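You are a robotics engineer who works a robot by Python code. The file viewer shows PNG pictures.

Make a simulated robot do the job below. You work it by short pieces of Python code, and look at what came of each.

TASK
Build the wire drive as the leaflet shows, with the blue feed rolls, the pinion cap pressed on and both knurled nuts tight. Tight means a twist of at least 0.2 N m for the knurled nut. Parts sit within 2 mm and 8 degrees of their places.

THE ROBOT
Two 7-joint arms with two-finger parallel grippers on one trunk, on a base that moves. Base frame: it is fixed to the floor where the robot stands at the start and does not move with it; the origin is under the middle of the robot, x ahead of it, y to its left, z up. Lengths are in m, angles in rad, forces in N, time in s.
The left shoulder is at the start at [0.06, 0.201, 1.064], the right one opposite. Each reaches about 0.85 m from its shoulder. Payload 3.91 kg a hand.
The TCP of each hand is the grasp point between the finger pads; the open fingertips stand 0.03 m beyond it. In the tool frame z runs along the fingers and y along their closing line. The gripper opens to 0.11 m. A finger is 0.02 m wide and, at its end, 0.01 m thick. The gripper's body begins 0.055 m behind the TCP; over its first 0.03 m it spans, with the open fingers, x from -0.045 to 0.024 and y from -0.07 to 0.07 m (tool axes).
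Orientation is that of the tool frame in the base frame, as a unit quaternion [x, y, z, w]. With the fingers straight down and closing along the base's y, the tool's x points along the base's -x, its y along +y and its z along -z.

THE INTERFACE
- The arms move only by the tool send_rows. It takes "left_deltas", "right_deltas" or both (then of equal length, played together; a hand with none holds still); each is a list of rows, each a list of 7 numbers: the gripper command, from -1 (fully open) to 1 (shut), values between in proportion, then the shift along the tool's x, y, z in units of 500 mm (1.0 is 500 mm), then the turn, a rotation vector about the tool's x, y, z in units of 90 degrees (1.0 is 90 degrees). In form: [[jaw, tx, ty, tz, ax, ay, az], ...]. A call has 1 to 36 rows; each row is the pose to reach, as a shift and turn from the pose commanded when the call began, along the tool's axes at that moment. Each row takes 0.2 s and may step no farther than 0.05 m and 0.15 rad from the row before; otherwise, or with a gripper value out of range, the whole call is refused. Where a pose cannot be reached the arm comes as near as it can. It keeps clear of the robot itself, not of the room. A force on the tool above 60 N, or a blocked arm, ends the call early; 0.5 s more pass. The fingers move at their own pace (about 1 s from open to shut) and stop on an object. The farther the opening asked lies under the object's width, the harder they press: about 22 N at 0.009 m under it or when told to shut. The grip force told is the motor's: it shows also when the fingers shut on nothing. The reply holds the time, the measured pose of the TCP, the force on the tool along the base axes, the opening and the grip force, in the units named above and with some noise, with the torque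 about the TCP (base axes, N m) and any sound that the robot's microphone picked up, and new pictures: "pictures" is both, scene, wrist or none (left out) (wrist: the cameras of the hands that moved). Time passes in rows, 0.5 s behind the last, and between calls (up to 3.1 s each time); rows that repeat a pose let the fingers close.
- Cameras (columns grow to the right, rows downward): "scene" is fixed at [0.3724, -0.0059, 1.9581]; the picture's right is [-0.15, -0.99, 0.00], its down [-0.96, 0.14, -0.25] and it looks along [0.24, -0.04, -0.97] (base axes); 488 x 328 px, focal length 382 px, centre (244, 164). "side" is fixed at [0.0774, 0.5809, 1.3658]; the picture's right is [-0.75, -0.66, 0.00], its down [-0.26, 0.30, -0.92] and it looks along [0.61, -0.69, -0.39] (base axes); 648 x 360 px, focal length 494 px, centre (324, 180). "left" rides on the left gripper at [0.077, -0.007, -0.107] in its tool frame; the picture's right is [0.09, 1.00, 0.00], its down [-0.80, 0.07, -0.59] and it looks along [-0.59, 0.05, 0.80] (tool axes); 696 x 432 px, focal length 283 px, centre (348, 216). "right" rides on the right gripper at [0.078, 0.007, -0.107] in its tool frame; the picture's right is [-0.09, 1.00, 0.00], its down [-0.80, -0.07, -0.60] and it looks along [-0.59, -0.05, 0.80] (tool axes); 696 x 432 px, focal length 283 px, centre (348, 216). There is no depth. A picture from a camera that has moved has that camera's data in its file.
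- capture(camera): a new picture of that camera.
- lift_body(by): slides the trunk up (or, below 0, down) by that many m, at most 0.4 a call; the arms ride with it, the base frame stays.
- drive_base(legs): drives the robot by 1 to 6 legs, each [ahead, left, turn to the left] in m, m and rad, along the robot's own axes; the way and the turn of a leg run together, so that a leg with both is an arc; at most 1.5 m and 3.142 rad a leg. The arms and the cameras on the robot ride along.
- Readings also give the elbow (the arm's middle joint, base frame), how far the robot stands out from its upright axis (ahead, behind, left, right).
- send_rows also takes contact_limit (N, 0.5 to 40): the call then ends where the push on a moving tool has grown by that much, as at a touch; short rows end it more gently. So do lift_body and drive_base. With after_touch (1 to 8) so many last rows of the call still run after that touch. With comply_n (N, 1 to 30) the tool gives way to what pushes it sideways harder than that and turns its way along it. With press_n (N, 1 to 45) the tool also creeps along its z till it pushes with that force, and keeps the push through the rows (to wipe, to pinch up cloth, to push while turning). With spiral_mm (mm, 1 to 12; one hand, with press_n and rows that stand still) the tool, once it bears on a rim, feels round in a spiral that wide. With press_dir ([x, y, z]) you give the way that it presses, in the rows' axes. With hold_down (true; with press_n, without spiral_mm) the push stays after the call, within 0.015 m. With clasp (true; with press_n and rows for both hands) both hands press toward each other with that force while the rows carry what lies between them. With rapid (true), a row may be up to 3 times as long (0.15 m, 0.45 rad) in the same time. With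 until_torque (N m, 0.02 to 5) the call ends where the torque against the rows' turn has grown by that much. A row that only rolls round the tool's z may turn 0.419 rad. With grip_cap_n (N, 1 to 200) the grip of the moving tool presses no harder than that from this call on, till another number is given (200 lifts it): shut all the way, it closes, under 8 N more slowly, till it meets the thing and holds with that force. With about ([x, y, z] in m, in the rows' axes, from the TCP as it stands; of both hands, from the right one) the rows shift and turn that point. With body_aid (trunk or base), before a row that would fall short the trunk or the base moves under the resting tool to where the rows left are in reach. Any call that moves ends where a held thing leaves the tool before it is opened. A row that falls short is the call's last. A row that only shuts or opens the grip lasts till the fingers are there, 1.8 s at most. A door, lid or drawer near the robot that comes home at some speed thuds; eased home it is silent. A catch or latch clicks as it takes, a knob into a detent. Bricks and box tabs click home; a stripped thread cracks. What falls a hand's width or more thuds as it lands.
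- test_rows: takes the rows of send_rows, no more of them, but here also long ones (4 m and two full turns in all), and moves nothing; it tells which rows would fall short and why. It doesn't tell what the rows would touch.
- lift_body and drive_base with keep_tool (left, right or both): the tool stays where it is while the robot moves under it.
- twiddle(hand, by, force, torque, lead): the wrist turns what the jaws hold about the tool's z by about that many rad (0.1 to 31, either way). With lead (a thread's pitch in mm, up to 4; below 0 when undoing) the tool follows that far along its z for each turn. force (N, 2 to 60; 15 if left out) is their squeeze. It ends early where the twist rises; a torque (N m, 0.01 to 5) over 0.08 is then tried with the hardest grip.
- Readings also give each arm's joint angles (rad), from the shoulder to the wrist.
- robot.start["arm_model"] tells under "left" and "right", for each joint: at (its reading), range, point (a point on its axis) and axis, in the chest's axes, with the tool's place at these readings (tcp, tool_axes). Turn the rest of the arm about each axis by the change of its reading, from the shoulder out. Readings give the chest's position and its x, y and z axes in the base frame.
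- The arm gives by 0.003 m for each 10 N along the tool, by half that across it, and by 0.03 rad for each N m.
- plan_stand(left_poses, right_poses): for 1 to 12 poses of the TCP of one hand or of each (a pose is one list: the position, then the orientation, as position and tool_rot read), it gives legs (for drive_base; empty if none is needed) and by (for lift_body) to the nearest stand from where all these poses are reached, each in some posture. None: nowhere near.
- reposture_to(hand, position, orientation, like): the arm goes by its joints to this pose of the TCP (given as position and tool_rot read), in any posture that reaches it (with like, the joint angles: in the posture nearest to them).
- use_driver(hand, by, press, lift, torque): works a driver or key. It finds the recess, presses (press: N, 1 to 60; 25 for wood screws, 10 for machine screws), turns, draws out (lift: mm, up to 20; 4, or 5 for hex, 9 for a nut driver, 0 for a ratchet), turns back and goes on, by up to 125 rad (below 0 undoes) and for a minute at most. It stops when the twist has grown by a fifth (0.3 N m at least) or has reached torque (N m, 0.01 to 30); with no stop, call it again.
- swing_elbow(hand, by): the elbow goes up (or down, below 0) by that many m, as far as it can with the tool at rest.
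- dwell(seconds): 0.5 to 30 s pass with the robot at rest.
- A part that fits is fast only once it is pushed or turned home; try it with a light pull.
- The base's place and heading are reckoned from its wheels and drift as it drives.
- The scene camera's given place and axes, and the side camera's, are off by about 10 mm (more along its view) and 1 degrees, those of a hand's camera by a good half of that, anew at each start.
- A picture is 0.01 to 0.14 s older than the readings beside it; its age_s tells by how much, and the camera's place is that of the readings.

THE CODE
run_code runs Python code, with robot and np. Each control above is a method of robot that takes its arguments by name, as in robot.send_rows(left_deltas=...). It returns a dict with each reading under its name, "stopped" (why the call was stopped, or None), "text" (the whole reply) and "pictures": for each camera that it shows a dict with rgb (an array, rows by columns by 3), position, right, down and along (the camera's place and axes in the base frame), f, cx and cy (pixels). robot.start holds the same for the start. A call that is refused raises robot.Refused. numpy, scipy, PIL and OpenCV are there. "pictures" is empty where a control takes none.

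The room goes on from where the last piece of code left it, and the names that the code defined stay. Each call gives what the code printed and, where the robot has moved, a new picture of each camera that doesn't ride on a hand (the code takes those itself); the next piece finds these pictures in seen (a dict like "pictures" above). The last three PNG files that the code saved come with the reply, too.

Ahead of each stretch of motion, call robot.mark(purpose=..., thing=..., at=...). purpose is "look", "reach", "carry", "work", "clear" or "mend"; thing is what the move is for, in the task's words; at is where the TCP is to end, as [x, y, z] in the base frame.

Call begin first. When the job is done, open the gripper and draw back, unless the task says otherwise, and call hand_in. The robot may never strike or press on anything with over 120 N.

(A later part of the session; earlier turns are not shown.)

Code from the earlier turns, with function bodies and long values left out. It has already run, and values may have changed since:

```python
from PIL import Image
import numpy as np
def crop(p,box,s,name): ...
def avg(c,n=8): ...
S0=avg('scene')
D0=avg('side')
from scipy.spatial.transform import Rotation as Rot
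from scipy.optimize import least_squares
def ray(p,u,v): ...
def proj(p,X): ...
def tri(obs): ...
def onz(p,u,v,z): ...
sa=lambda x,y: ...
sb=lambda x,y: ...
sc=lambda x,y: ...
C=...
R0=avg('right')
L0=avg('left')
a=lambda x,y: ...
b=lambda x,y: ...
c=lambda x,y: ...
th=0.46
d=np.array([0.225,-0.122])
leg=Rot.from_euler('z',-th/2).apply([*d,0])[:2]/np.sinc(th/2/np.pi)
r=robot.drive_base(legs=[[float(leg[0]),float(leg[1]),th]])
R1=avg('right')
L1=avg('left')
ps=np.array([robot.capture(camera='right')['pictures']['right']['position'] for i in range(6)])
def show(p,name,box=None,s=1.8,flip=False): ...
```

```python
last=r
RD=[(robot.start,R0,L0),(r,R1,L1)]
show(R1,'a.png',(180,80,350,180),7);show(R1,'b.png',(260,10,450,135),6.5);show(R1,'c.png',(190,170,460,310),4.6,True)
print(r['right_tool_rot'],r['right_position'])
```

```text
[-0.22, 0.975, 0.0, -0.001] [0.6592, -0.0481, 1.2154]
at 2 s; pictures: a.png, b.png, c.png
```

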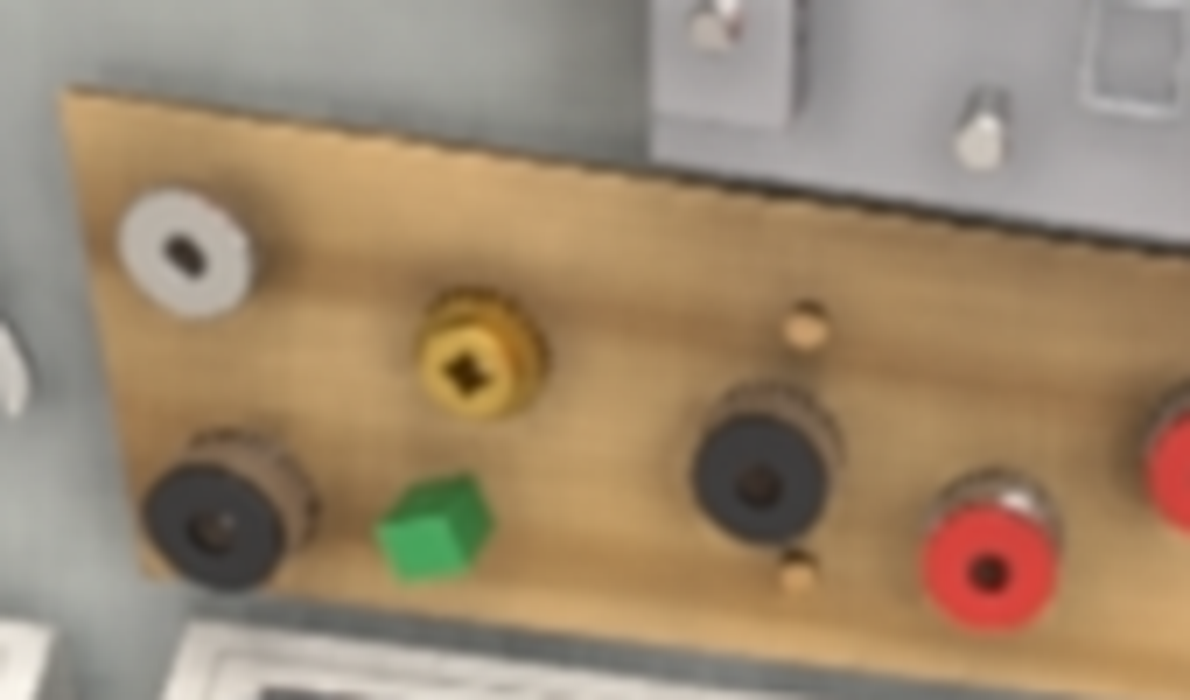

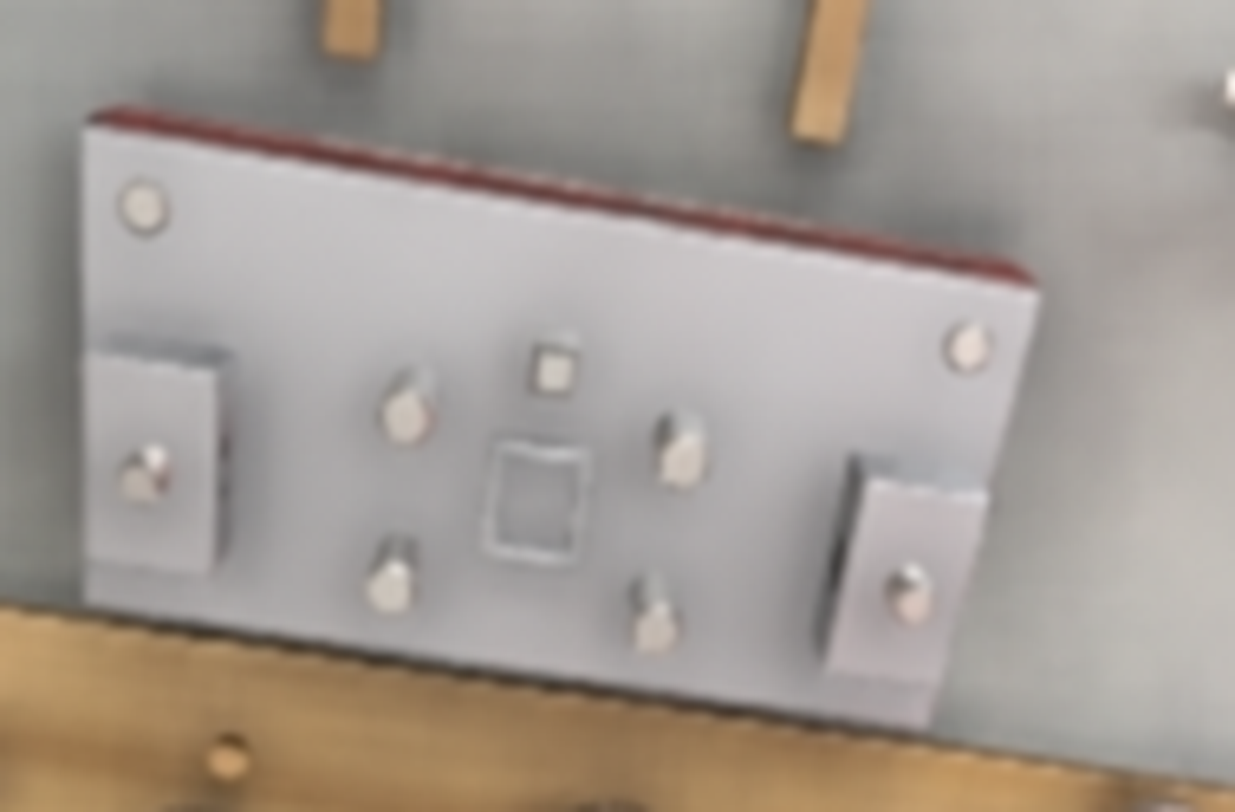

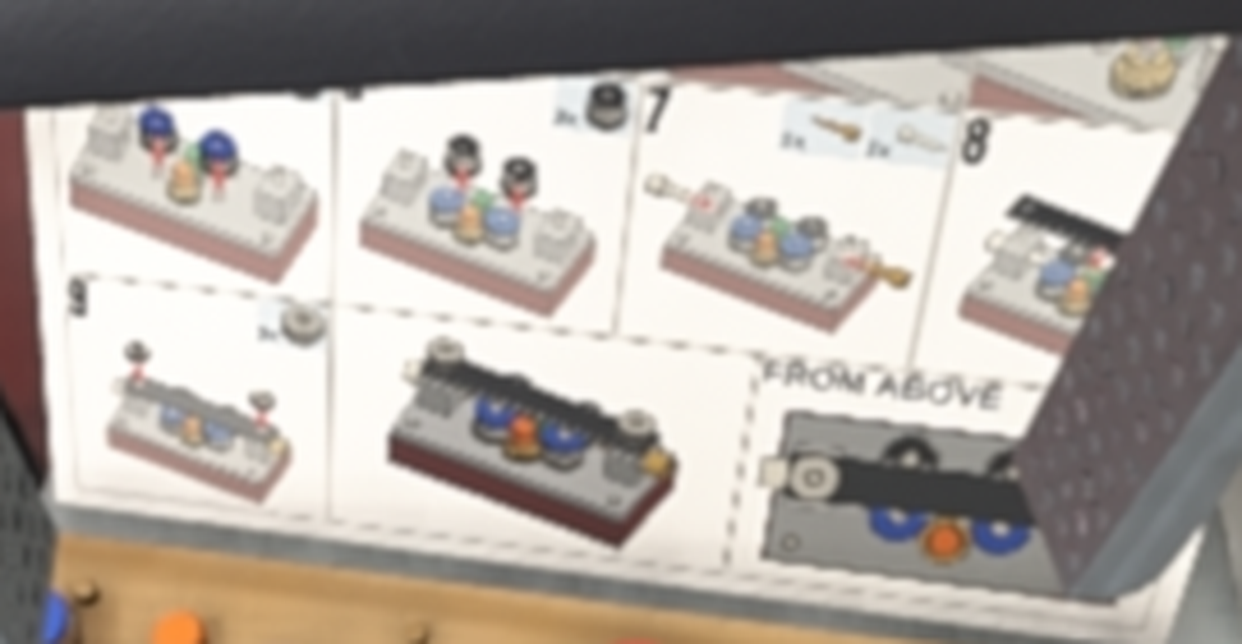

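```python
from PIL import ImageDraw
def camR(p):
    M=np.stack([p['right'],p['down'],p['along']],1);U,_,Vt=np.linalg.svd(M);return U@Vt
for h,i in (('right',1),('left',2)):
  for q in RD:
    Rt=Rot.from_quat(q[0][h+'_tool_rot']).as_matrix();p=q[i]
    print(h,Rt.T@(p['position']-q[0][h+'_position']),Rot.from_matrix(Rt.T@camR(p)).as_rotvec())
print(robot.start['pictures'].keys())
show(R1,'a.png',(110,160,270,320),6);show(R1,'b.png',(430,145,590,305),6);show(L1,'c.png',(0,10,270,210),4.6)
```

```text
right [ 0.0781  0.0073 -0.1077] [-0.4831 -0.5265  1.5946]
right [ 0.0774  0.0086 -0.1084] [-0.481  -0.5264  1.5974]
left [ 0.0788 -0.0066 -0.1077] [-0.514  -0.4713  1.4294]
left [ 0.0764 -0.0054 -0.1057] [-0.5114 -0.4695  1.433 ]
dict_keys(['scene', 'right', 'left', 'side'])
at 2 s; pictures: a.png, b.png, c.png
```

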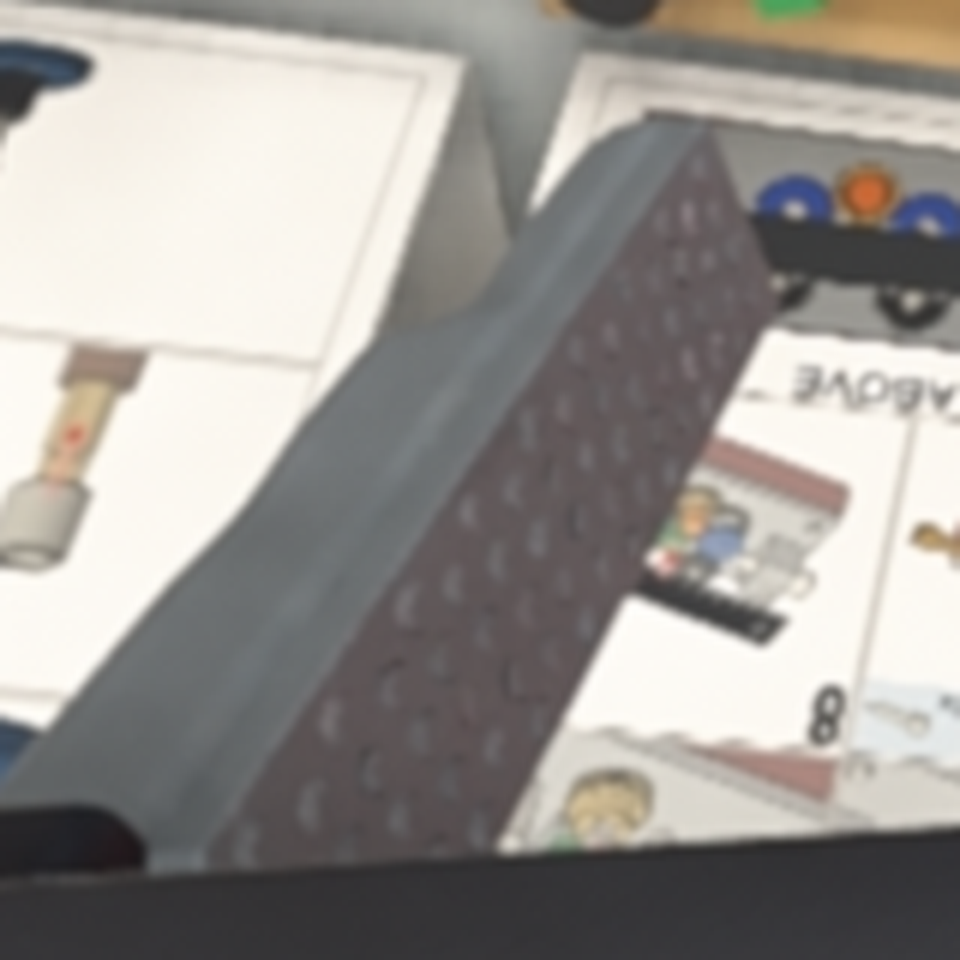

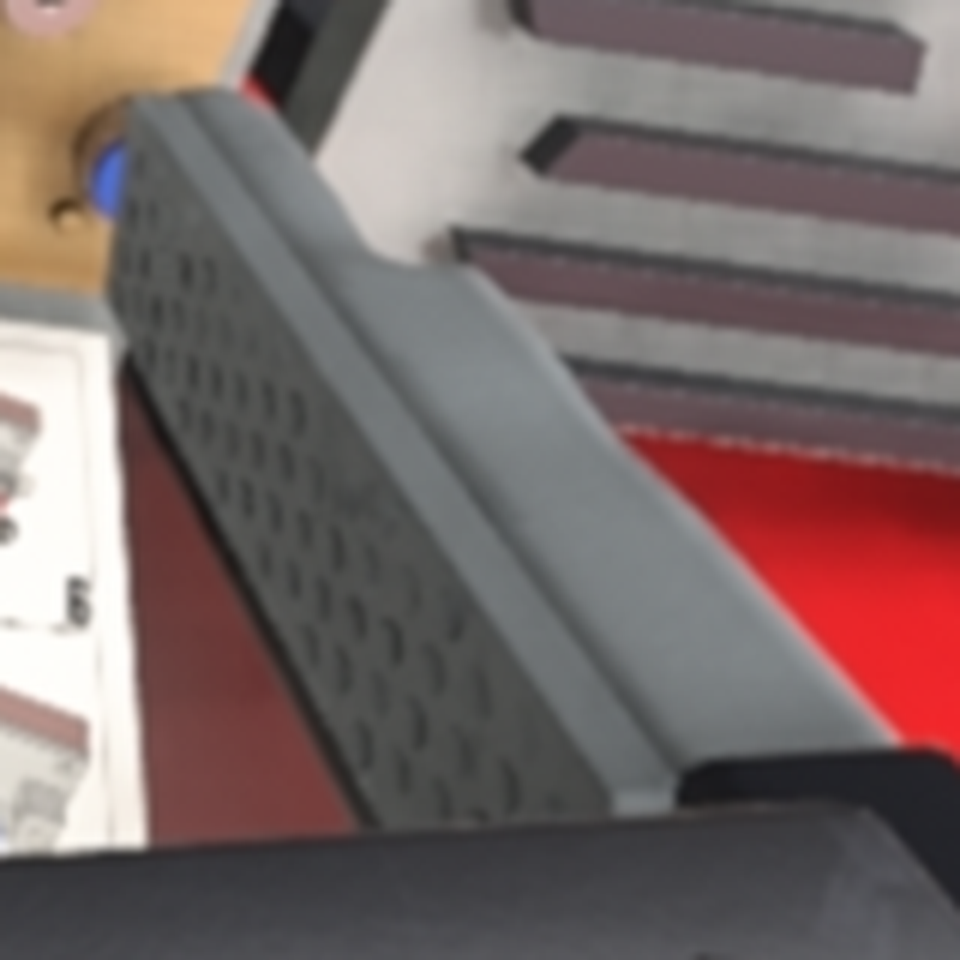

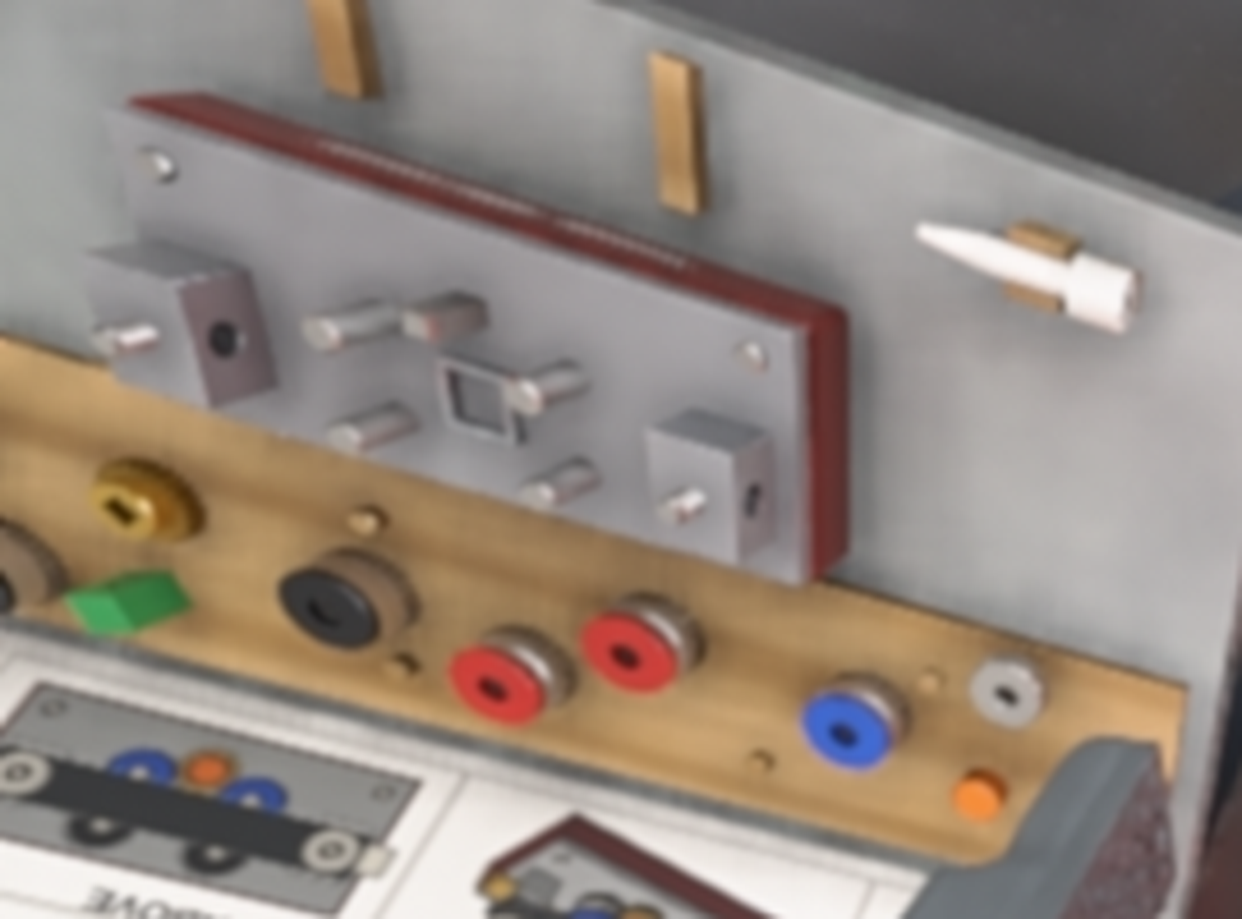

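```python
MN={}
for h in ('right','left'):
    q=robot.start;Rt=Rot.from_quat(q[h+'_tool_rot']).as_matrix();p=q['pictures'][h]
    MN[h]=(Rt.T@(p['position']-q[h+'_position']),Rt.T@camR(p));print(MN[h][0],Rot.from_matrix(MN[h][1]).as_rotvec())
def mk(pos,R,f=283.2,cx=348.,cy=216.,rgb=None): return dict(position=np.array(pos),right=R[:,0],down=R[:,1],along=R[:,2],f=f,cx=cx,cy=cy,rgb=rgb)
pt=mk(*MN['right'])
for X,uv in [((.01,-.055,.03),(228.3,180)),((-.01,-.055,.03),(240.5,210)),((.01,.055,.03),(451.8,161.2)),((-.01,.055,.03),(447.8,194.7))]:
    print(X,proj(pt,X),uv,onz(pt,*uv,.03))
for y,uv in [(-.055,(144.5,303.3)),(-.055,(192.8,302)),(.055,(532.3,277)),(.055,(493.8,283))]:
    o,d=ray(pt,*uv);print(o+d*(y-o[1])/d[1])
show(R1,'a.png',(300,110,480,200),7);show(R1,'b.png',(0,0,200,160),6);show(D0,'c.png',(250,170,360,245),11)
```

```text
[ 0.0781  0.0073 -0.1077] [-0.4831 -0.5265  1.5946]
[ 0.0788 -0.0066 -0.1077] [-0.514  -0.4713  1.4294]
(0.01, -0.055, 0.03) [244.6956 173.4395] (228.3, 180) [ 0.0068 -0.0653  0.03  ]
(-0.01, -0.055, 0.03) [255.     203.7688] (240.5, 210) [-0.0136 -0.0649  0.03  ]
(0.01, 0.055, 0.03) [449.5873 157.3728] (451.8, 161.2) [0.0077 0.0564 0.03  ]
(-0.01, 0.055, 0.03) [445.107  189.9512] (447.8, 194.7) [-0.0133  0.0569  0.03  ]
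[ 0.0166 -0.055  -0.0587]
[-0.0015 -0.055  -0.0449]
[ 0.0109  0.055  -0.0525]
[-0.0103  0.055  -0.0369]
at 2 s; pictures: a.png, b.png, c.png
```

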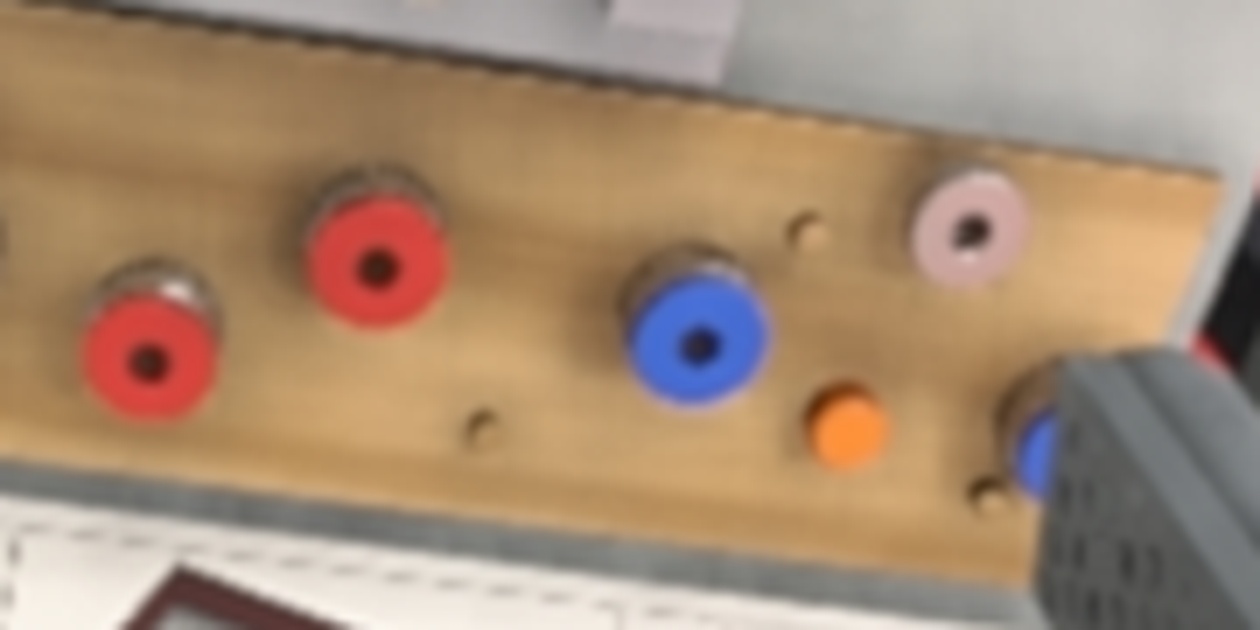

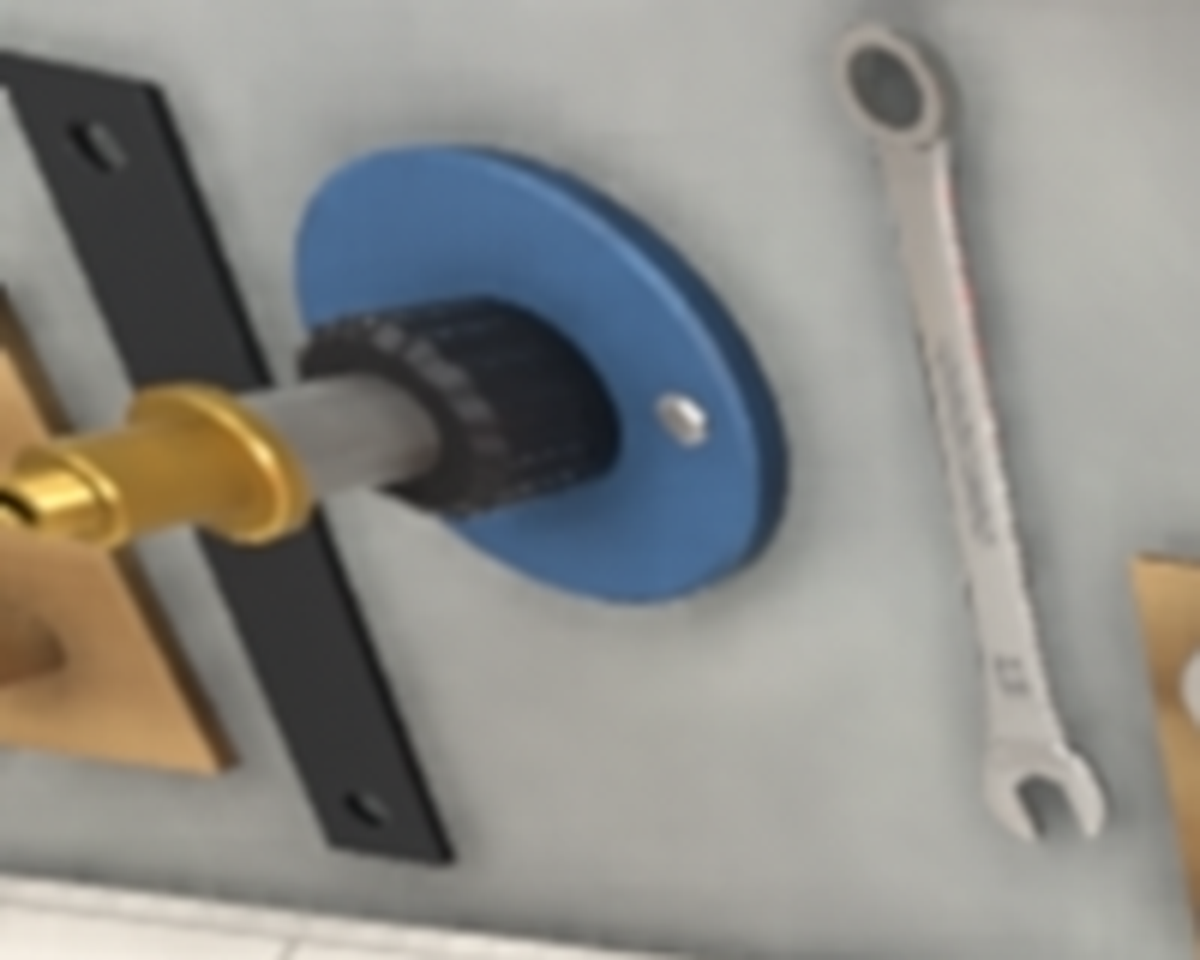

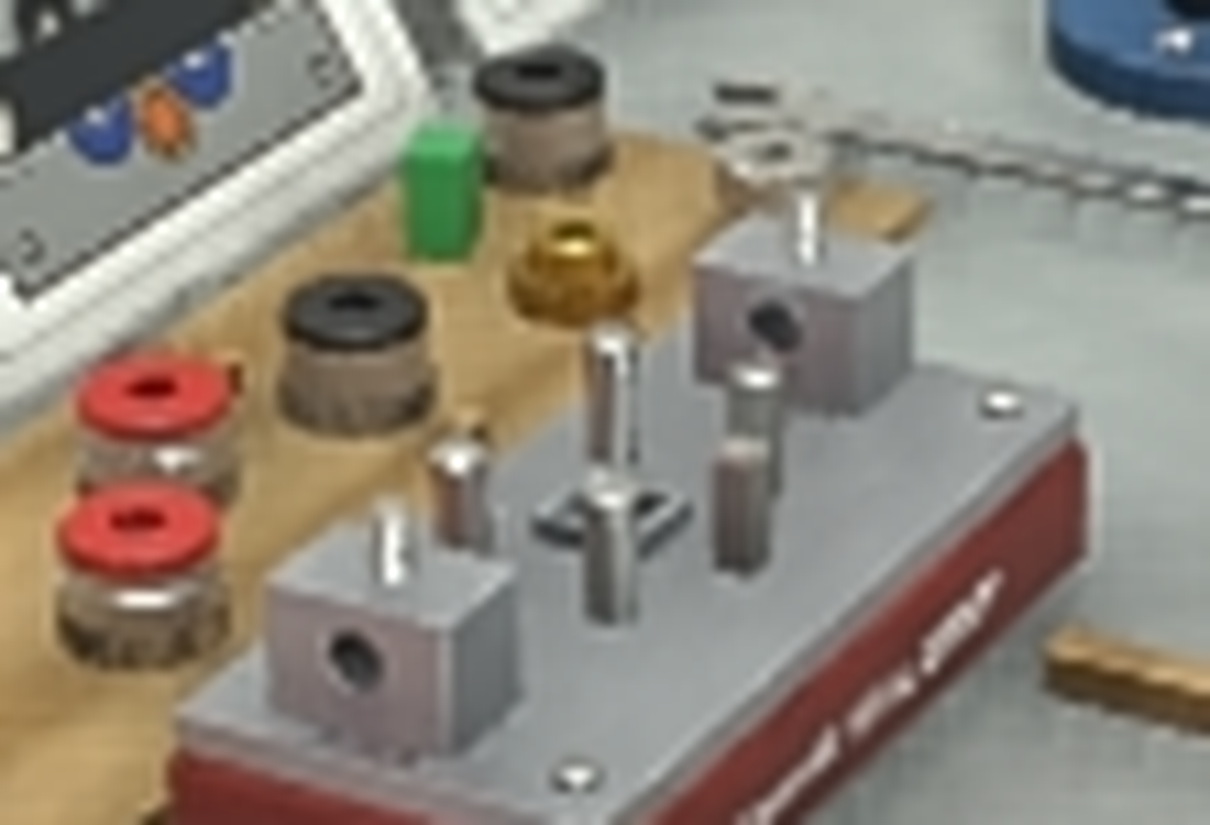

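```python
VIEW={'S0':('scene',S0,0),'D0':('side',D0,0),'R0':('right',R0,1),'L0':('left',L0,1),'R1':('right',R1,0),'L1':('left',L1,0)}
OBS=[]  # view, name, uv, sigma
def add(view,org,s,d,sig=0.5):
    for k,v in d.items():
        OBS[:]=[o for o in OBS if not(o[0]==view and o[1]==k)]
        OBS.append((view,k,np.array(org)+np.array(v)/s,sig))
for k,(a_,b_) in C.items():
    OBS.append(('S0',k,a_,.5));OBS.append(('D0',k,b_,.5))
add('S0',(110,0),5,dict(pegA=(734,620),bdFR=(979,576),bdFL=(311,808),pegC=(508,602)))
add('S0',(280,0),5,dict(tscr=(280,552)))
add('D0',(250,170),11,dict(black2=(540,72),black1=(355,305),red2=(154,389),red1=(140,522),green=(443,142),pinion=(574,233),nut2=(772,153),studR=(807,196),studL=(391,508),pBR=(612,342),pFR=(756,372),pBL=(458,454),pFL=(609,488),shaft=(742,447),scrR=(1001,402),scrL=(577,775),tscr=(1175,38),bdFR=(932,200),holeL=(356,660),holeRi=(774,324),sock=(612,512)),0.4)
add('D0',(160,130),4.5,dict(bdFL=(264,676)))
add('R1',(180,80),7,dict(nut2=(185,255),pinion=(467,374),black2=(214,527),green=(424,551),black1=(761,481),pegA=(805,329),pegB=(798,573),bdFR=(60,95)),.4)
add('R1',(260,10),6.5,dict(scrR=(144,207),scrL=(968,348),studR=(142,483),studL=(911,603),pFR=(404,420),pFL=(681,465),pBR=(389,592),pBL=(656,632),shaft=(554,370),sock=(537,504)),.4)
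add('R1',(300,110),7,dict(red2=(149,361),red1=(378,266),blue2=(700,344),nut1=(970,230),cap=(848,434),pegC=(484,430),pegD=(810,235),bdFL=(1226,181)),.4)
add('R1',(0,0),6,dict(brH2=(96,146),brH1=(366,807),tscr=(682,418),ring=(885,86)))
add('R1',(0,0),1.8,dict(wtip=(808,43)),1)
add('L1',(0,10),4.6,dict(scrR=(155,163),scrL=(750,354),studR=(107,340),studL=(672,512),pFR=(319,334),pFL=(524,397),pBR=(342,438),pBL=(535,495),shaft=(418,326),sock=(478,398),holeL=(753,498),holeRi=(224,339),pinion=(121,510),green=(96,614),black1=(329,608),red2=(495,686),red1=(628,654),blue2=(846,733),nut1=(1005,694),cap=(977,800),pegA=(364,522),pegB=(399,668),pegC=(759,763),pegD=(930,682),bdFL=(1186,688),wtip=(917,232)),.5)
add('R0',(200,100),3.6,dict(nut2=(433,596),pinion=(534,594),black2=(467,667),black1=(645,594),red2=(739,593),red1=(813,538),blue2=(953,516),scrR=(558,419),scrL=(884,336),ring=(257,461),wtip=(952,201),tscr=(221,583),bdFR=(377,560),sock=(734,447)),.5)
add('L0',(0,130),3.6,dict(nut2=(490,457),nut1=(1039,390),blue2=(963,444),blue1=(1126,448),cap=(1048,451),ring=(293,301),tscr=(276,416),brH2=(78,381),brH1=(244,544),scrR=(553,308),bdFL=(1140,343),bdFR=(444,414)),.5)
# finger points (tool frame) and edge lines
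FPT=[('right',(.01,-.055,.03),(228.3,180)),('right',(-.01,-.055,.03),(240.5,210)),('right',(.01,.055,.03),(451.8,161.2)),('right',(-.01,.055,.03),(447.8,194.7))]
FLN=[('right',(.01,-.055),(144.5,303.3)),('right',(-.01,-.055),(192.8,302)),('right',(.01,.055),(532.3,277)),('right',(-.01,.055),(493.8,283))]
SAMEZ=[['blue1','blue2','red1','red2'],['black1','black2'],['nut1','nut2'],['studL','studR'],['scrL','scrR'],['pFR','pFL','pBR','pBL'],['pegA','pegB','pegC','pegD'],['brH1','brH2'],['bdFL','bdFR'],['holeL','holeRi']]
KNOWN=[] # name, axis, value, sigma
def toolpose(p,h='right'):
    Rt=camR(p)@MN[h][1].T; return p['position']-Rt@MN[h][0],Rt
CAL={k:np.zeros(7) for k in ['scene','side','right','left']}
def cal(p,kind='right',CALx=None,ext=None):
    c=(CALx or CAL)[kind];R=camR(p)
    pos=p['position']+R@c[:3];R=R@Rot.from_rotvec(c[3:6]).as_matrix()
    if ext is not None: pos=pos+ext[:3];R=Rot.from_rotvec(ext[3:]).as_matrix()@R
    return mk(pos,R,p['f']*(1+c[6]),p['cx'],p['cy'],p['rgb'])
def BA(fsig=0.003,fing=True,verbose=True,fgeo=1e-4):
    global CAL,LM,EXT,FG
    names=sorted({o[1] for o in OBS if sum(q[1]==o[1] for q in OBS)>1});ix={n:i for i,n in enumerate(names)}
    X0=np.array([tri([(cal(VIEW[o[0]][1],VIEW[o[0]][0]),o[2]) for o in OBS if o[1]==n])[0] for n in names])
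    vs=list(VIEW);ks=list(CAL);nv=len(vs)
    byv={v:[o for o in OBS if o[0]==v and o[1] in ix] for v in vs}
    def un(x): return {k:x[7*i:7*i+7] for i,k in enumerate(ks)},x[28:28+6*nv].reshape(-1,6),x[28+6*nv:31+6*nv],x[31+6*nv:].reshape(-1,3)
    def res(x,rep=False):
        c,e,g,X=un(x);out=[]
        for i,v in enumerate(vs):
            kind,p,pre=VIEW[v];q=cal(p,kind,c,e[i]);ob=byv[v]
            if ob:
                d=proj(q,X[[ix[o[1]] for o in ob]])-np.array([o[2] for o in ob])
                if rep: print(v,'rms',np.sqrt((d**2).mean()).round(2),[(o[1],dd.round(1)) for o,dd in zip(ob,d) if np.abs(dd).max()>1.0],(e[i]*1000).round(1))
                out.append((d/np.array([o[3] for o in ob])[:,None]).ravel())
            out.append(e[i]/(np.array([.005,.005,.0005,.001,.001,.01]) if pre else np.array([.0003]*3+[.001]*3)))
        for k in ks: out.append(c[k]/(np.array([.01,.01,.025,.017,.017,.017,fsig])*([1]*7 if k in('scene','side') else [.6]*6+[1])))
        out.append(g/fgeo)
        if fing:
            G=lambda P:np.array([P[0]+np.sign(P[0])*g[0],P[1]+np.sign(P[1])*g[1],P[2]+g[2]])
            for h,P_,uv in FPT:
                d=proj(cal(mk(*MN[h]),h,c),G(P_))-uv;out.append(d/.5)
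                if rep: print('f',d.round(1),end=' ')
            for h,P_,uv in FLN:
                q=cal(mk(*MN[h]),h,c);a=proj(q,G([*P_,.03]));b=proj(q,G([*P_,-.05]));t=(b-a)/np.linalg.norm(b-a);d=t[0]*(uv[1]-a[1])-t[1]*(uv[0]-a[0]);out.append([d/.5])
                if rep: print('l',round(d,1),end=' ')
        for gr in SAMEZ:
            z=X[[ix[n] for n in gr if n in ix],2];out.append((z-z.mean())/.0002)
        for n,ax,val,sg in KNOWN: out.append([(X[ix[n]]@np.array(ax)-val)/sg])
        return np.concatenate(out)
    x0=np.concatenate([*[CAL[k] for k in ks],np.zeros(6*nv+3),X0.ravel()])
    s=least_squares(res,x0,x_scale=0.001,loss='soft_l1',f_scale=2,max_nfev=30)
    CAL,e,FG,X=un(s.x);EXT=dict(zip(vs,e));LM=dict(zip(names,X))
    if verbose: res(s.x,True)
    sd=np.sqrt(np.diag(np.linalg.inv(s.jac.T@s.jac)))
    print('\ncost',round(s.cost,1),'fg',FG)
    for i,k in enumerate(ks): print(k,CAL[k],'sd',sd[7*i:7*i+7]) 
BA(fing=False);print(LM['shaft'],LM['green']);BA();print(LM['shaft'],LM['green']);BA(fsig=.05,verbose=False);print(LM['shaft'],LM['green']);BA(fgeo=.003);print(LM['shaft'],LM['green'])
```

```text
S0 rms 0.3 [('bdFL', array([-0.2,  1. ]))] [0. 0. 0. 0. 0. 0.]
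D0 rms 0.25 [('brH1', array([-1.1, -0.6]))] [ 0.  0.  0.  0. -0. -0.]
R0 rms 0.21 [] [ -2.4  -0.4   0.1  -0.1  -0.1 -14.1]
L0 rms 0.34 [] [  0.9  -0.5  -0.2   0.3   0.3 -14.7]
R1 rms 0.18 [] [ 0.   0.  -0.   0.1  0.1  0.1]
L1 rms 0.26 [] [-0.  -0.   0.1 -0.1 -0.4  0.2]

cost 39.7 fg [-0. -0. -0.]
scene [-0.0034 -0.0087 -0.0231 -0.0143 -0.004  -0.0009 -0.0003] sd [0.0073 0.0086 0.013  0.0079 0.0069 0.0061 0.003 ]
side [-0.0064 -0.0047 -0.0087 -0.0028  0.0121  0.0099 -0.0003] sd [0.0055 0.0068 0.0104 0.0038 0.0059 0.0047 0.003 ]
right [ 0.0036 -0.003   0.0085 -0.0038  0.003   0.0027 -0.0002] sd [0.0054 0.0042 0.0075 0.0033 0.0046 0.0053 0.0028]
left [-0.0046 -0.0036 -0.0099 -0.0062  0.0052 -0.0048  0.0002] sd [0.0041 0.0041 0.0071 0.0036 0.0047 0.0053 0.0028]
[ 0.6421 -0.0506  0.9421] [ 0.8178 -0.1563  0.9168]
S0 rms 0.3 [('bdFL', array([-0.2,  1.1]))] [0. 0. 0. 0. 0. 0.]
D0 rms 0.25 [('brH1', array([-1.1, -0.6]))] [ 0.   0.   0.   0.  -0.  -0.1]
R0 rms 0.21 [] [ -2.4  -0.4   0.2  -0.1  -0.2 -13.2]
L0 rms 0.35 [] [  0.6  -0.3  -0.2   0.3   0.2 -14.4]
R1 rms 0.19 [] [-0.   0.  -0.1  0.   0.1  0.1]
L1 rms 0.25 [] [-0.  -0.   0.1 -0.1 -0.4  0.2]
f [-0.1 -1. ] f [-0.   0.7] f [ 0.4 -0.4] f [-0.5  0.3] l -0.4 l 0.7 l -0.5 l 0.4 
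cost 48.7 fg [-0.0003  0.     -0.    ]
scene [-0.0023 -0.0097 -0.0183 -0.0158 -0.0053 -0.0001 -0.0002] sd [0.0066 0.0084 0.0087 0.0076 0.006  0.0036 0.003 ]
side [-0.0077 -0.0016 -0.007  -0.004   0.0129  0.0095 -0.0002] sd [0.0035 0.0046 0.0094 0.0036 0.0037 0.0041 0.0029]
right [ 0.0027 -0.0046  0.0132 -0.0022  0.0043  0.0043 -0.0007] sd [0.0004 0.0004 0.0005 0.0024 0.003  0.0021 0.0026]
left [-0.0051 -0.0049 -0.0059 -0.0051  0.0058 -0.0037  0.    ] sd [0.0036 0.002  0.0022 0.0034 0.0038 0.003  0.0028]
[ 0.6429 -0.0505  0.9373] [ 0.8184 -0.1562  0.9118]

cost 48.4 fg [-0.0003  0.     -0.    ]
scene [-0.0025 -0.0099 -0.0062 -0.0163 -0.005   0.0002 -0.0131] sd [0.0066 0.0084 0.0227 0.0078 0.0062 0.0036 0.021 ]
side [-0.0079 -0.0009 -0.0042 -0.0036  0.0133  0.0098 -0.0053] sd [0.0035 0.0047 0.0149 0.0037 0.0038 0.0042 0.0142]
right [ 0.0028 -0.0046  0.0134 -0.0022  0.0037  0.0044 -0.0028] sd [0.0005 0.0004 0.0007 0.0024 0.0031 0.0021 0.0052]
left [-0.0042 -0.0049 -0.0061 -0.0051  0.0052 -0.0036 -0.0003] sd [0.0038 0.0023 0.0029 0.004  0.0043 0.0031 0.0077]
[ 0.6428 -0.0507  0.9367] [ 0.8187 -0.1569  0.9112]
S0 rms 0.3 [('bdFL', array([-0.2,  1.1]))] [0. 0. 0. 0. 0. 0.]
D0 rms 0.25 [('brH1', array([-1.1, -0.6]))] [ 0.   0.   0.   0.  -0.  -0.1]
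R0 rms 0.21 [] [ -2.3  -0.8   0.2  -0.1  -0.2 -13.2]
L0 rms 0.34 [] [  0.8  -0.6  -0.1   0.3   0.2 -14.5]
R1 rms 0.19 [] [ 0.   0.  -0.1  0.1  0.1  0.1]
L1 rms 0.25 [] [-0.  -0.   0.  -0.1 -0.3  0.2]
f [ 0.  -0.6] f [-0.2  0.4] f [ 0.4 -0. ] f [-0.4 -0. ] l -0.1 l 0.2 l -0.7 l 0.9 
cost 44.3 fg [-0.0003  0.0009 -0.0005]
scene [-0.0026 -0.0095 -0.0207 -0.0161 -0.0045  0.0003 -0.0003] sd [0.0066 0.0084 0.01   0.0076 0.0061 0.0034 0.003 ]
side [-0.0073 -0.0032 -0.0078 -0.0036  0.0137  0.0096 -0.0003] sd [0.004  0.0058 0.0096 0.0037 0.0036 0.0042 0.0029]
right [ 0.0028 -0.004   0.0108 -0.0015  0.0037  0.0045 -0.0013] sd [0.0005 0.0016 0.0054 0.0024 0.003  0.0019 0.0026]
left [-0.0047 -0.0044 -0.0081 -0.005   0.005  -0.0035 -0.    ] sd [0.0036 0.0025 0.0055 0.0035 0.0038 0.0029 0.0028]
[ 0.6416 -0.051   0.9397] [ 0.817  -0.1568  0.9143]
at 2 s; pictures: none, as the robot has not moved
```

```python
BA(fgeo=np.array([.001,.0003,.0003]),verbose=False)
def frame():
    global O,U,V,YAW
    O=np.mean([LM[k] for k in ['studL','studR','pFR','pFL','pBR','pBL']],0);O[2]=0
    v=LM['studL']-LM['studR']+LM['scrL']-LM['scrR'];v[2]=0;V=v/np.linalg.norm(v);U=np.array([V[1],-V[0],0]);YAW=np.arctan2(U[1],U[0])
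def uvz(X): X=np.asarray(X);return np.stack([(X-O)@U,(X-O)@V,X[...,2]],-1)
def W(u,v,z): return O+u*U+v*V+np.array([0,0,z])
frame();print(O,np.degrees(YAW))
for k in LM: print(k,(uvz(LM[k])*1000).round(1))
from scipy.ndimage import map_coordinates,gaussian_filter
def vw(v): return cal(VIEW[v][1],VIEW[v][0],None,EXT.get(v))
def ortho(q,c,half=0.02,n=400):
    # top view on plane z=c[2]; up=+u, right=-v
    t=(np.arange(n)+.5-n/2)/n*2*half
    X=np.asarray(c)+(-t[:,None,None])*U+(-t[None,:,None])*V
    uv=proj(q,X)-.5
    return np.stack([map_coordinates(q['rgb'][...,i].astype(float),[uv[...,1],uv[...,0]],order=3) for i in range(3)],-1).clip(0,255).astype(np.uint8)
Image.fromarray(np.vstack([np.hstack([ortho(vw(v),LM[k]) for k in ['green','pinion','sock']]) for v in ['R1','L1']])).save('a.png')
for n_,s_,d_ in [('leafBL',sa(247,629),b(330,522)),('leafBR',sa(893,411),b(577,358)),('leafTL',sa(43,177),b(165,221))]: print(n_,uvz(tri([(vw('S0'),s_),(vw('D0'),d_)])[0]))
print('torch',uvz(tri([(vw('S0'),sc(381,455)),(vw('R1'),(1,85))])[0]))
```

```text
cost 44.5 fg [-0.0005  0.     -0.    ]
scene [-0.0027 -0.0098 -0.0184 -0.016  -0.0048  0.0002 -0.0002] sd [0.0066 0.0084 0.0087 0.0076 0.006  0.0034 0.003 ]
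side [-0.0081 -0.0015 -0.0069 -0.0039  0.0135  0.0094 -0.0002] sd [0.0034 0.0046 0.0094 0.0036 0.0036 0.0041 0.0029]
right [ 0.0027 -0.0045  0.0134 -0.0015  0.0039  0.0045 -0.0013] sd [0.0004 0.0004 0.0009 0.0024 0.0029 0.0019 0.0026]
left [-0.005  -0.0049 -0.0058 -0.0048  0.0053 -0.0035 -0.    ] sd [0.0036 0.002  0.0023 0.0034 0.0037 0.0029 0.0028]
[ 0.6689 -0.0453  0.    ] 11.732155800391155
bdFL [ 45.7 213.8 884.6]
bdFR [  46.9 -213.2  884.6]
black1 [ 98.9 -67.6 907.8]
black2 [ 127.2 -185.1  907.8]
blue1 [104.3 196.2 908.5]
blue2 [ 90.4 102.1 908.4]
brH1 [ 137.3 -417.1  884.1]
brH2 [  -5.3 -410.5  884.1]
cap [112.4 145.3 897.1]
green [ 123.5 -139.1  911.8]
holeL [ -1.   84.4 929.7]
holeRi [ -0.2 -59.4 929.7]
nut1 [ 59.2 154.7 902.2]
nut2 [  69.5 -185.3  902.1]
pBL [ 15.3  26.1 937.9]
pBR [ 15.4 -26.3 937.9]
pFL [-14.9  25.9 937.9]
pFR [-15.  -26.3 937.9]
pegA [ 70.4 -62.  891.2]
pegB [127.6 -61.3 891.2]
pegC [127.   62.2 891.2]
pegD [ 69.3 124.3 891.2]
pinion [  86.4 -130.4  901.3]
red1 [ 83.1  29.1 908.5]
red2 [112.3 -17.2 908.5]
ring [ -40.4 -246.4  884.2]
scrL [-39.3  77.9 914.9]
scrR [-39.1 -77.8 914.9]
shaft [-26.8   0.1 937.3]
sock [ -0.3   0.2 918.5]
studL [ -0.4  71.8 951.5]
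studR [ -0.5 -71.2 951.5]
tscr [  27.9 -300.5  894.5]
wtip [-86.3 117.5 895.7]
leafBL [0.1674 0.2147 0.8856]
leafBR [ 0.1668 -0.2018  0.8879]
leafTL [0.319  0.2122 1.1435]
torch [ 0.0276 -0.332   1.0101]
at 2 s; pictures: a.png
```

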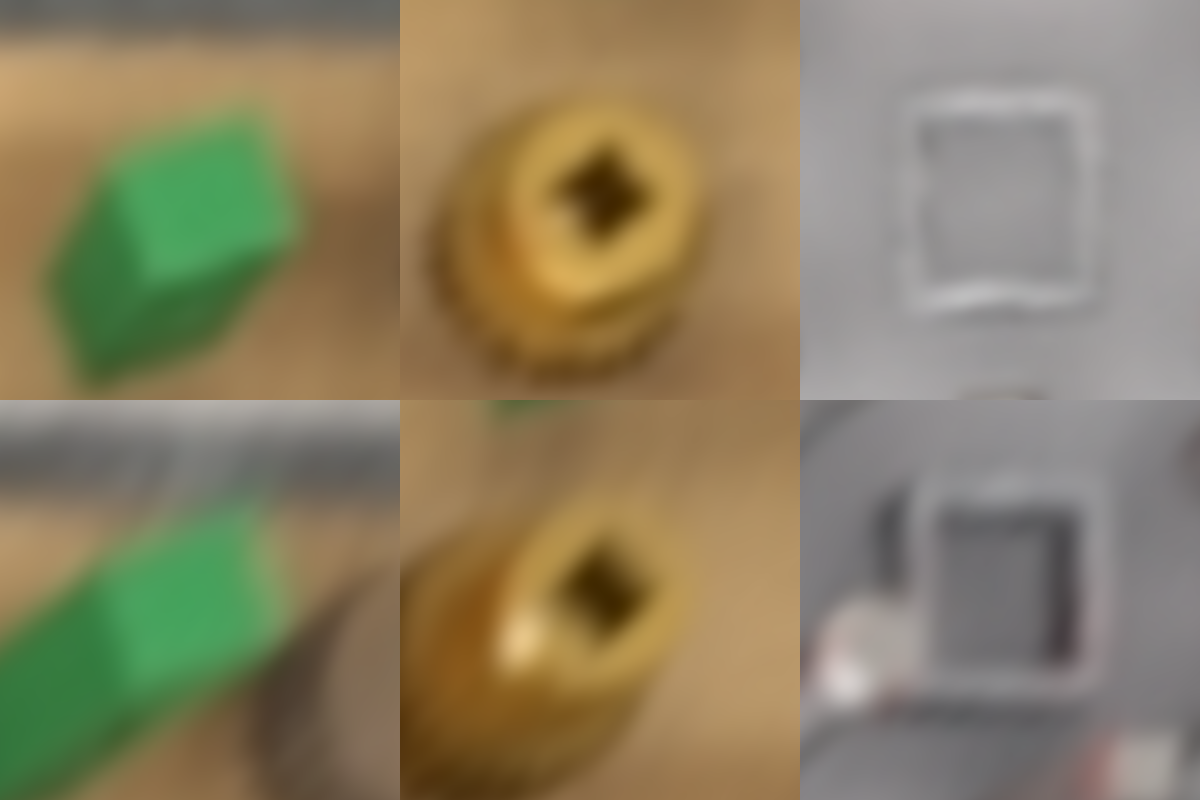

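```python
from scipy.spatial.transform import Slerp
from scipy.ndimage import gaussian_filter1d
def Rdown(yaw_deg): return Rot.from_euler('z',YAW+np.radians(yaw_deg)).as_matrix()@np.diag([-1.,1,-1])
def here(): return toolpose(robot.capture(camera='right')['pictures']['right'])
def yawof(R): 
    x=-R[:,0];return np.degrees(np.arctan2(x@V,x@U))
def tiltof(R): return np.degrees([R[:,2]@U,R[:,2]@V]).round(2)
jw=lambda w:float(np.clip(1-2*w/0.11,-1,1))
JAW=-1.
def torows(ps,Rs,js,p0,R0):
    return [[float(j),*map(float,R0.T@(p-p0)/.5),*map(float,Rot.from_matrix(R0.T@R).as_rotvec()/(np.pi/2))] for p,R,j in zip(ps,Rs,js)]
def plan(wps,step=0.04,astep=0.135,blend=0.012,nmin=2):
    # wps: (pos, R, jaw); corners are rounded, speed eases in and out
    p0,R0=here();P_=[p0]+[np.array(w[0]) for w in wps];R_=[R0]+[w[1] for w in wps];J=[JAW]+[w[2] for w in wps]
    L=[max(np.linalg.norm(P_[i+1]-P_[i]),Rot.from_matrix(R_[i].T@R_[i+1]).magnitude()*step/astep,1e-4) for i in range(len(wps))]
    s=np.r_[0,np.cumsum(L)];N=1000;t=np.linspace(0,s[-1],N)
    rv=[np.zeros(3)]
    for R in R_[1:]:
        v=Rot.from_matrix(R0.T@R).as_rotvec();n=np.linalg.norm(v)
        if n>1e-6 and np.linalg.norm(v*(1-2*np.pi/n)-rv[-1])<np.linalg.norm(v-rv[-1]): v=v*(1-2*np.pi/n)
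        rv.append(v)
    Y=np.c_[np.array(P_),np.array(rv)];Y=np.stack([np.interp(t,s,Y[:,i]) for i in range(6)],1)
    if len(wps)>1:
        Yp=np.r_[2*Y[0]-Y[:0:-1],Y,2*Y[-1]-Y[-2::-1]];Y=gaussian_filter1d(Yp,min(blend/s[-1],.2)*N,axis=0)[N-1:2*N-1]
    for n in range(nmin,37):
        k=np.arange(n);w=np.minimum(1,np.minimum((k+1)/3,(n-k)/3.5));w=w/w.sum()*s[-1]
        if w.max()<=step: break
    tt=np.cumsum(w);Yi=np.stack([np.interp(tt,t,Y[:,i]) for i in range(6)],1)
    return torows(Yi[:,:3],[R0@Rot.from_rotvec(v).as_matrix() for v in Yi[:,3:]],np.interp(tt,s,J),p0,R0),Yi
def rep(r):
    global last;last=r;p,R=here()
    print('t',r['clock'],'stop',r['stopped'],'| uvz',(uvz(p)*1000).round(1),'read',(uvz(np.array(r['right_position']))*1000).round(1),'yaw',round(yawof(R),2),'tilt',tiltof(R),'F',r['right_force'],'T',r['right_torque'],'w',r['right_width'],r['right_finger_force'],{k:v for k,v in r.items() if k not in robot.start and k!='text'})
def send(rows,**kw):
    global JAW;r=robot.send_rows(right_deltas=rows,**kw);JAW=rows[-1][0];rep(r);return r
def go(wps,step=0.04,blend=0.012,nmin=2,tail=None,**kw):
    rows,Y=plan(wps,step=step,blend=blend,nmin=nmin)
    if tail is not None: rows+= [[j]+rows[-1][1:] for j in tail]
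    return send(rows,**kw)
def mark(p,t,at): robot.mark(purpose=p,thing=t,at=[float(x) for x in at])
def snap(name,n=6):
    VIEW[name]=('right',avg('right',n),0);return vw(name)
Z=np.array([0,0,1.])
p0,R0_=here()
for nm,X,y in [('blue1',LM['blue1']+.09*Z,-30),('blue1',LM['blue1']+.02*Z,30),('white',W(-.086,.165,.92),-90),('whiteins',W(0,.15,.96),-90),('brass',W(-.086,-.16,.92),90),('bridge',W(.066,-.414,.91),0),('nut',W(0,.072,.98),-120),('nut',W(0,.072,.98),120)]:
    print(nm,robot.test_rows(right_deltas=torows([X],[Rdown(y)],[-1],p0,R0_))['text'])
g=LM['green'];tgt=g+.065*Z
mark('reach','green centre guide',g+.017*Z)
r=go([(tgt+.04*Z,Rdown(19),jw(.032)),(tgt,Rdown(19),jw(.032))],step=.045)
q=snap('R2');show(q,'a.png');print(r['text'])
```

```text
blue1 every row is in reach
blue1 every row is in reach
white every row is in reach
whiteins every row is in reach
brass every row is in reach
bridge every row is in reach
nut every row is in reach
nut every row is in reach
t 5.5 stop None | uvz [ 121.9 -140.1  978.6] read [ 122.4 -140.3  978.8] yaw 18.81 tilt [-0.2   0.05] F [0.5, -0.6, -0.2] T [0.0, -0.01, -0.02] w 0.0324 0.0 {"right joints allow a turn about the tool's z of": [4.014, -3.142]}
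clock: 5.5
left_position: [0.4751, 0.2428, 1.2331]
left_tool_rot: [-0.221, 0.975, 0.0, 0.0]
left_force: [-0.7, -0.3, 0.3]
left_torque: [0.0, -0.02, 0.01]
left_width: 0.1099
left_finger_force: 0.1
left_joint angles: [-0.318, 0.098, 0.016, 1.401, -0.337, 1.751, 0.29]
left_elbow: [0.17, 0.1933, 1.3843]
right_position: [0.8173, -0.1578, 0.9788]
right_tool_rot: [-0.265, 0.964, 0.001, 0.0]
right_force: [0.5, -0.6, -0.2]
right_torque: [0.0, -0.01, -0.02]
right_width: 0.0324
right_finger_force: 0.0
right_joint angles: [-0.229, 0.625, -0.49, 1.456, -0.073, 1.059, -0.23]
right_elbow: [0.5571, -0.2417, 1.335]
right joints allow a turn about the tool's z of: [4.014, -3.142]
trunk travel left (down, up): [-0.508, 0.082]
robot x, y, heading: [0.2191, -0.1201, 0.446]
stands out: [0.57, 0.287, 0.379, 0.348]
chest position: [0.2212, -0.12, 1.0631]
chest axes: [[0.9035, 0.4286, -0.0017], [-0.4286, 0.9035, 0.0], [0.0015, 0.0007, 1.0]]
at 5 s; pictures: scene, side, a.png
```

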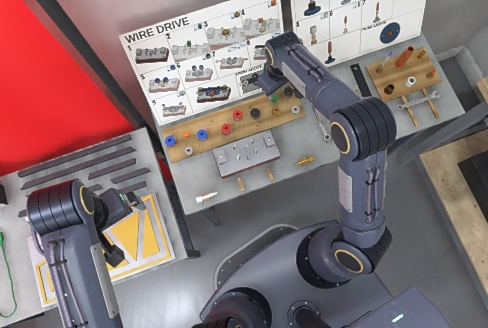

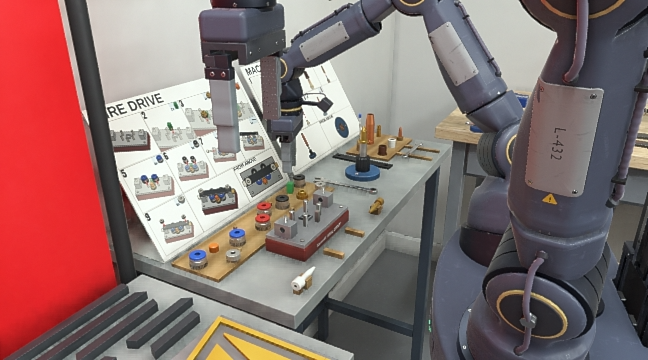

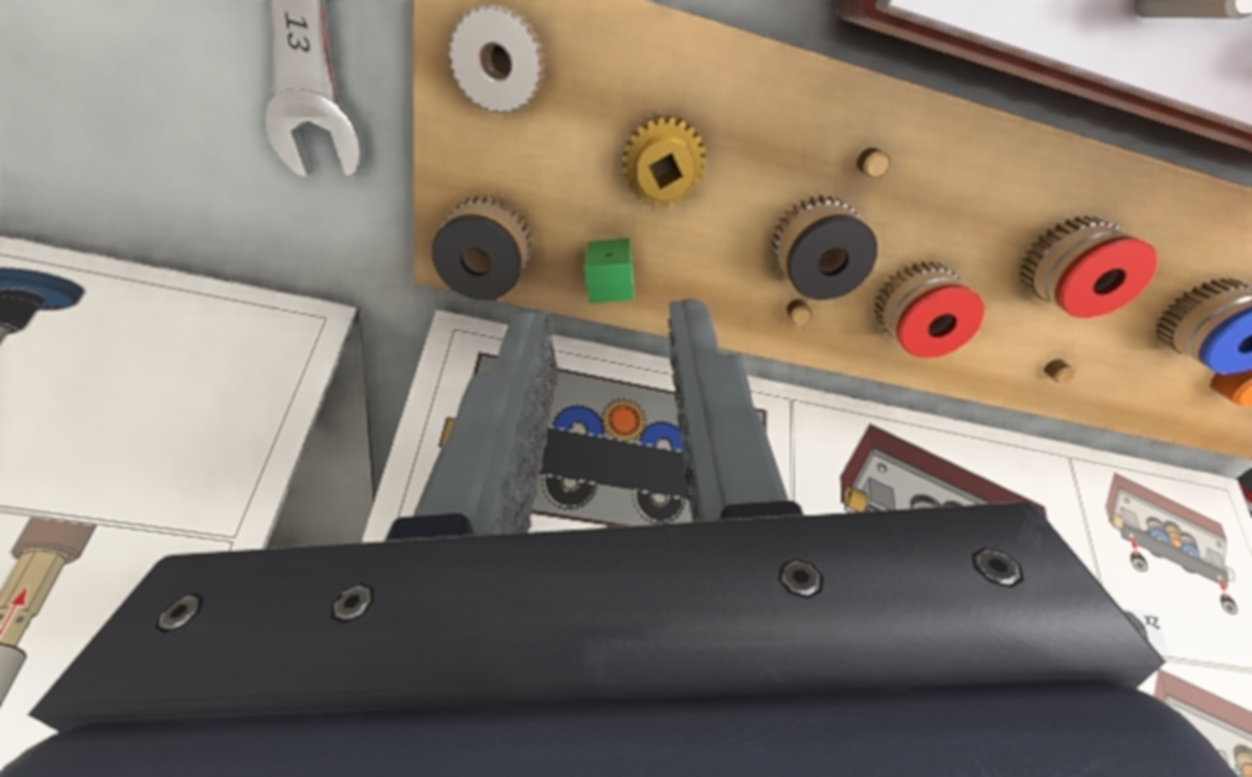

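```python
show(q,'a.png',(230,0,430,215),5);show(q,'b.png',(420,70,696,235),4.6);show(q,'c.png',(275,120,415,230),9)
for k in ['green','pinion','nut2','black1','black2','red1','red2','pegA','pegB','pegC']: print(k,proj(q,LM[k]))
```

```text
green [341.9837 159.209 ]
pinion [371.5447  96.9957]
nut2 [278.1729  36.5657]
black1 [464.1122 145.7615]
black2 [267.4944 145.5636]
red1 [615.5566 157.4076]
red2 [523.6337 181.7237]
pegA [485.5032  93.8916]
pegB [445.4926 175.3785]
pegC [589.9279 207.4808]
at 5 s; pictures: a.png, b.png, c.png
```

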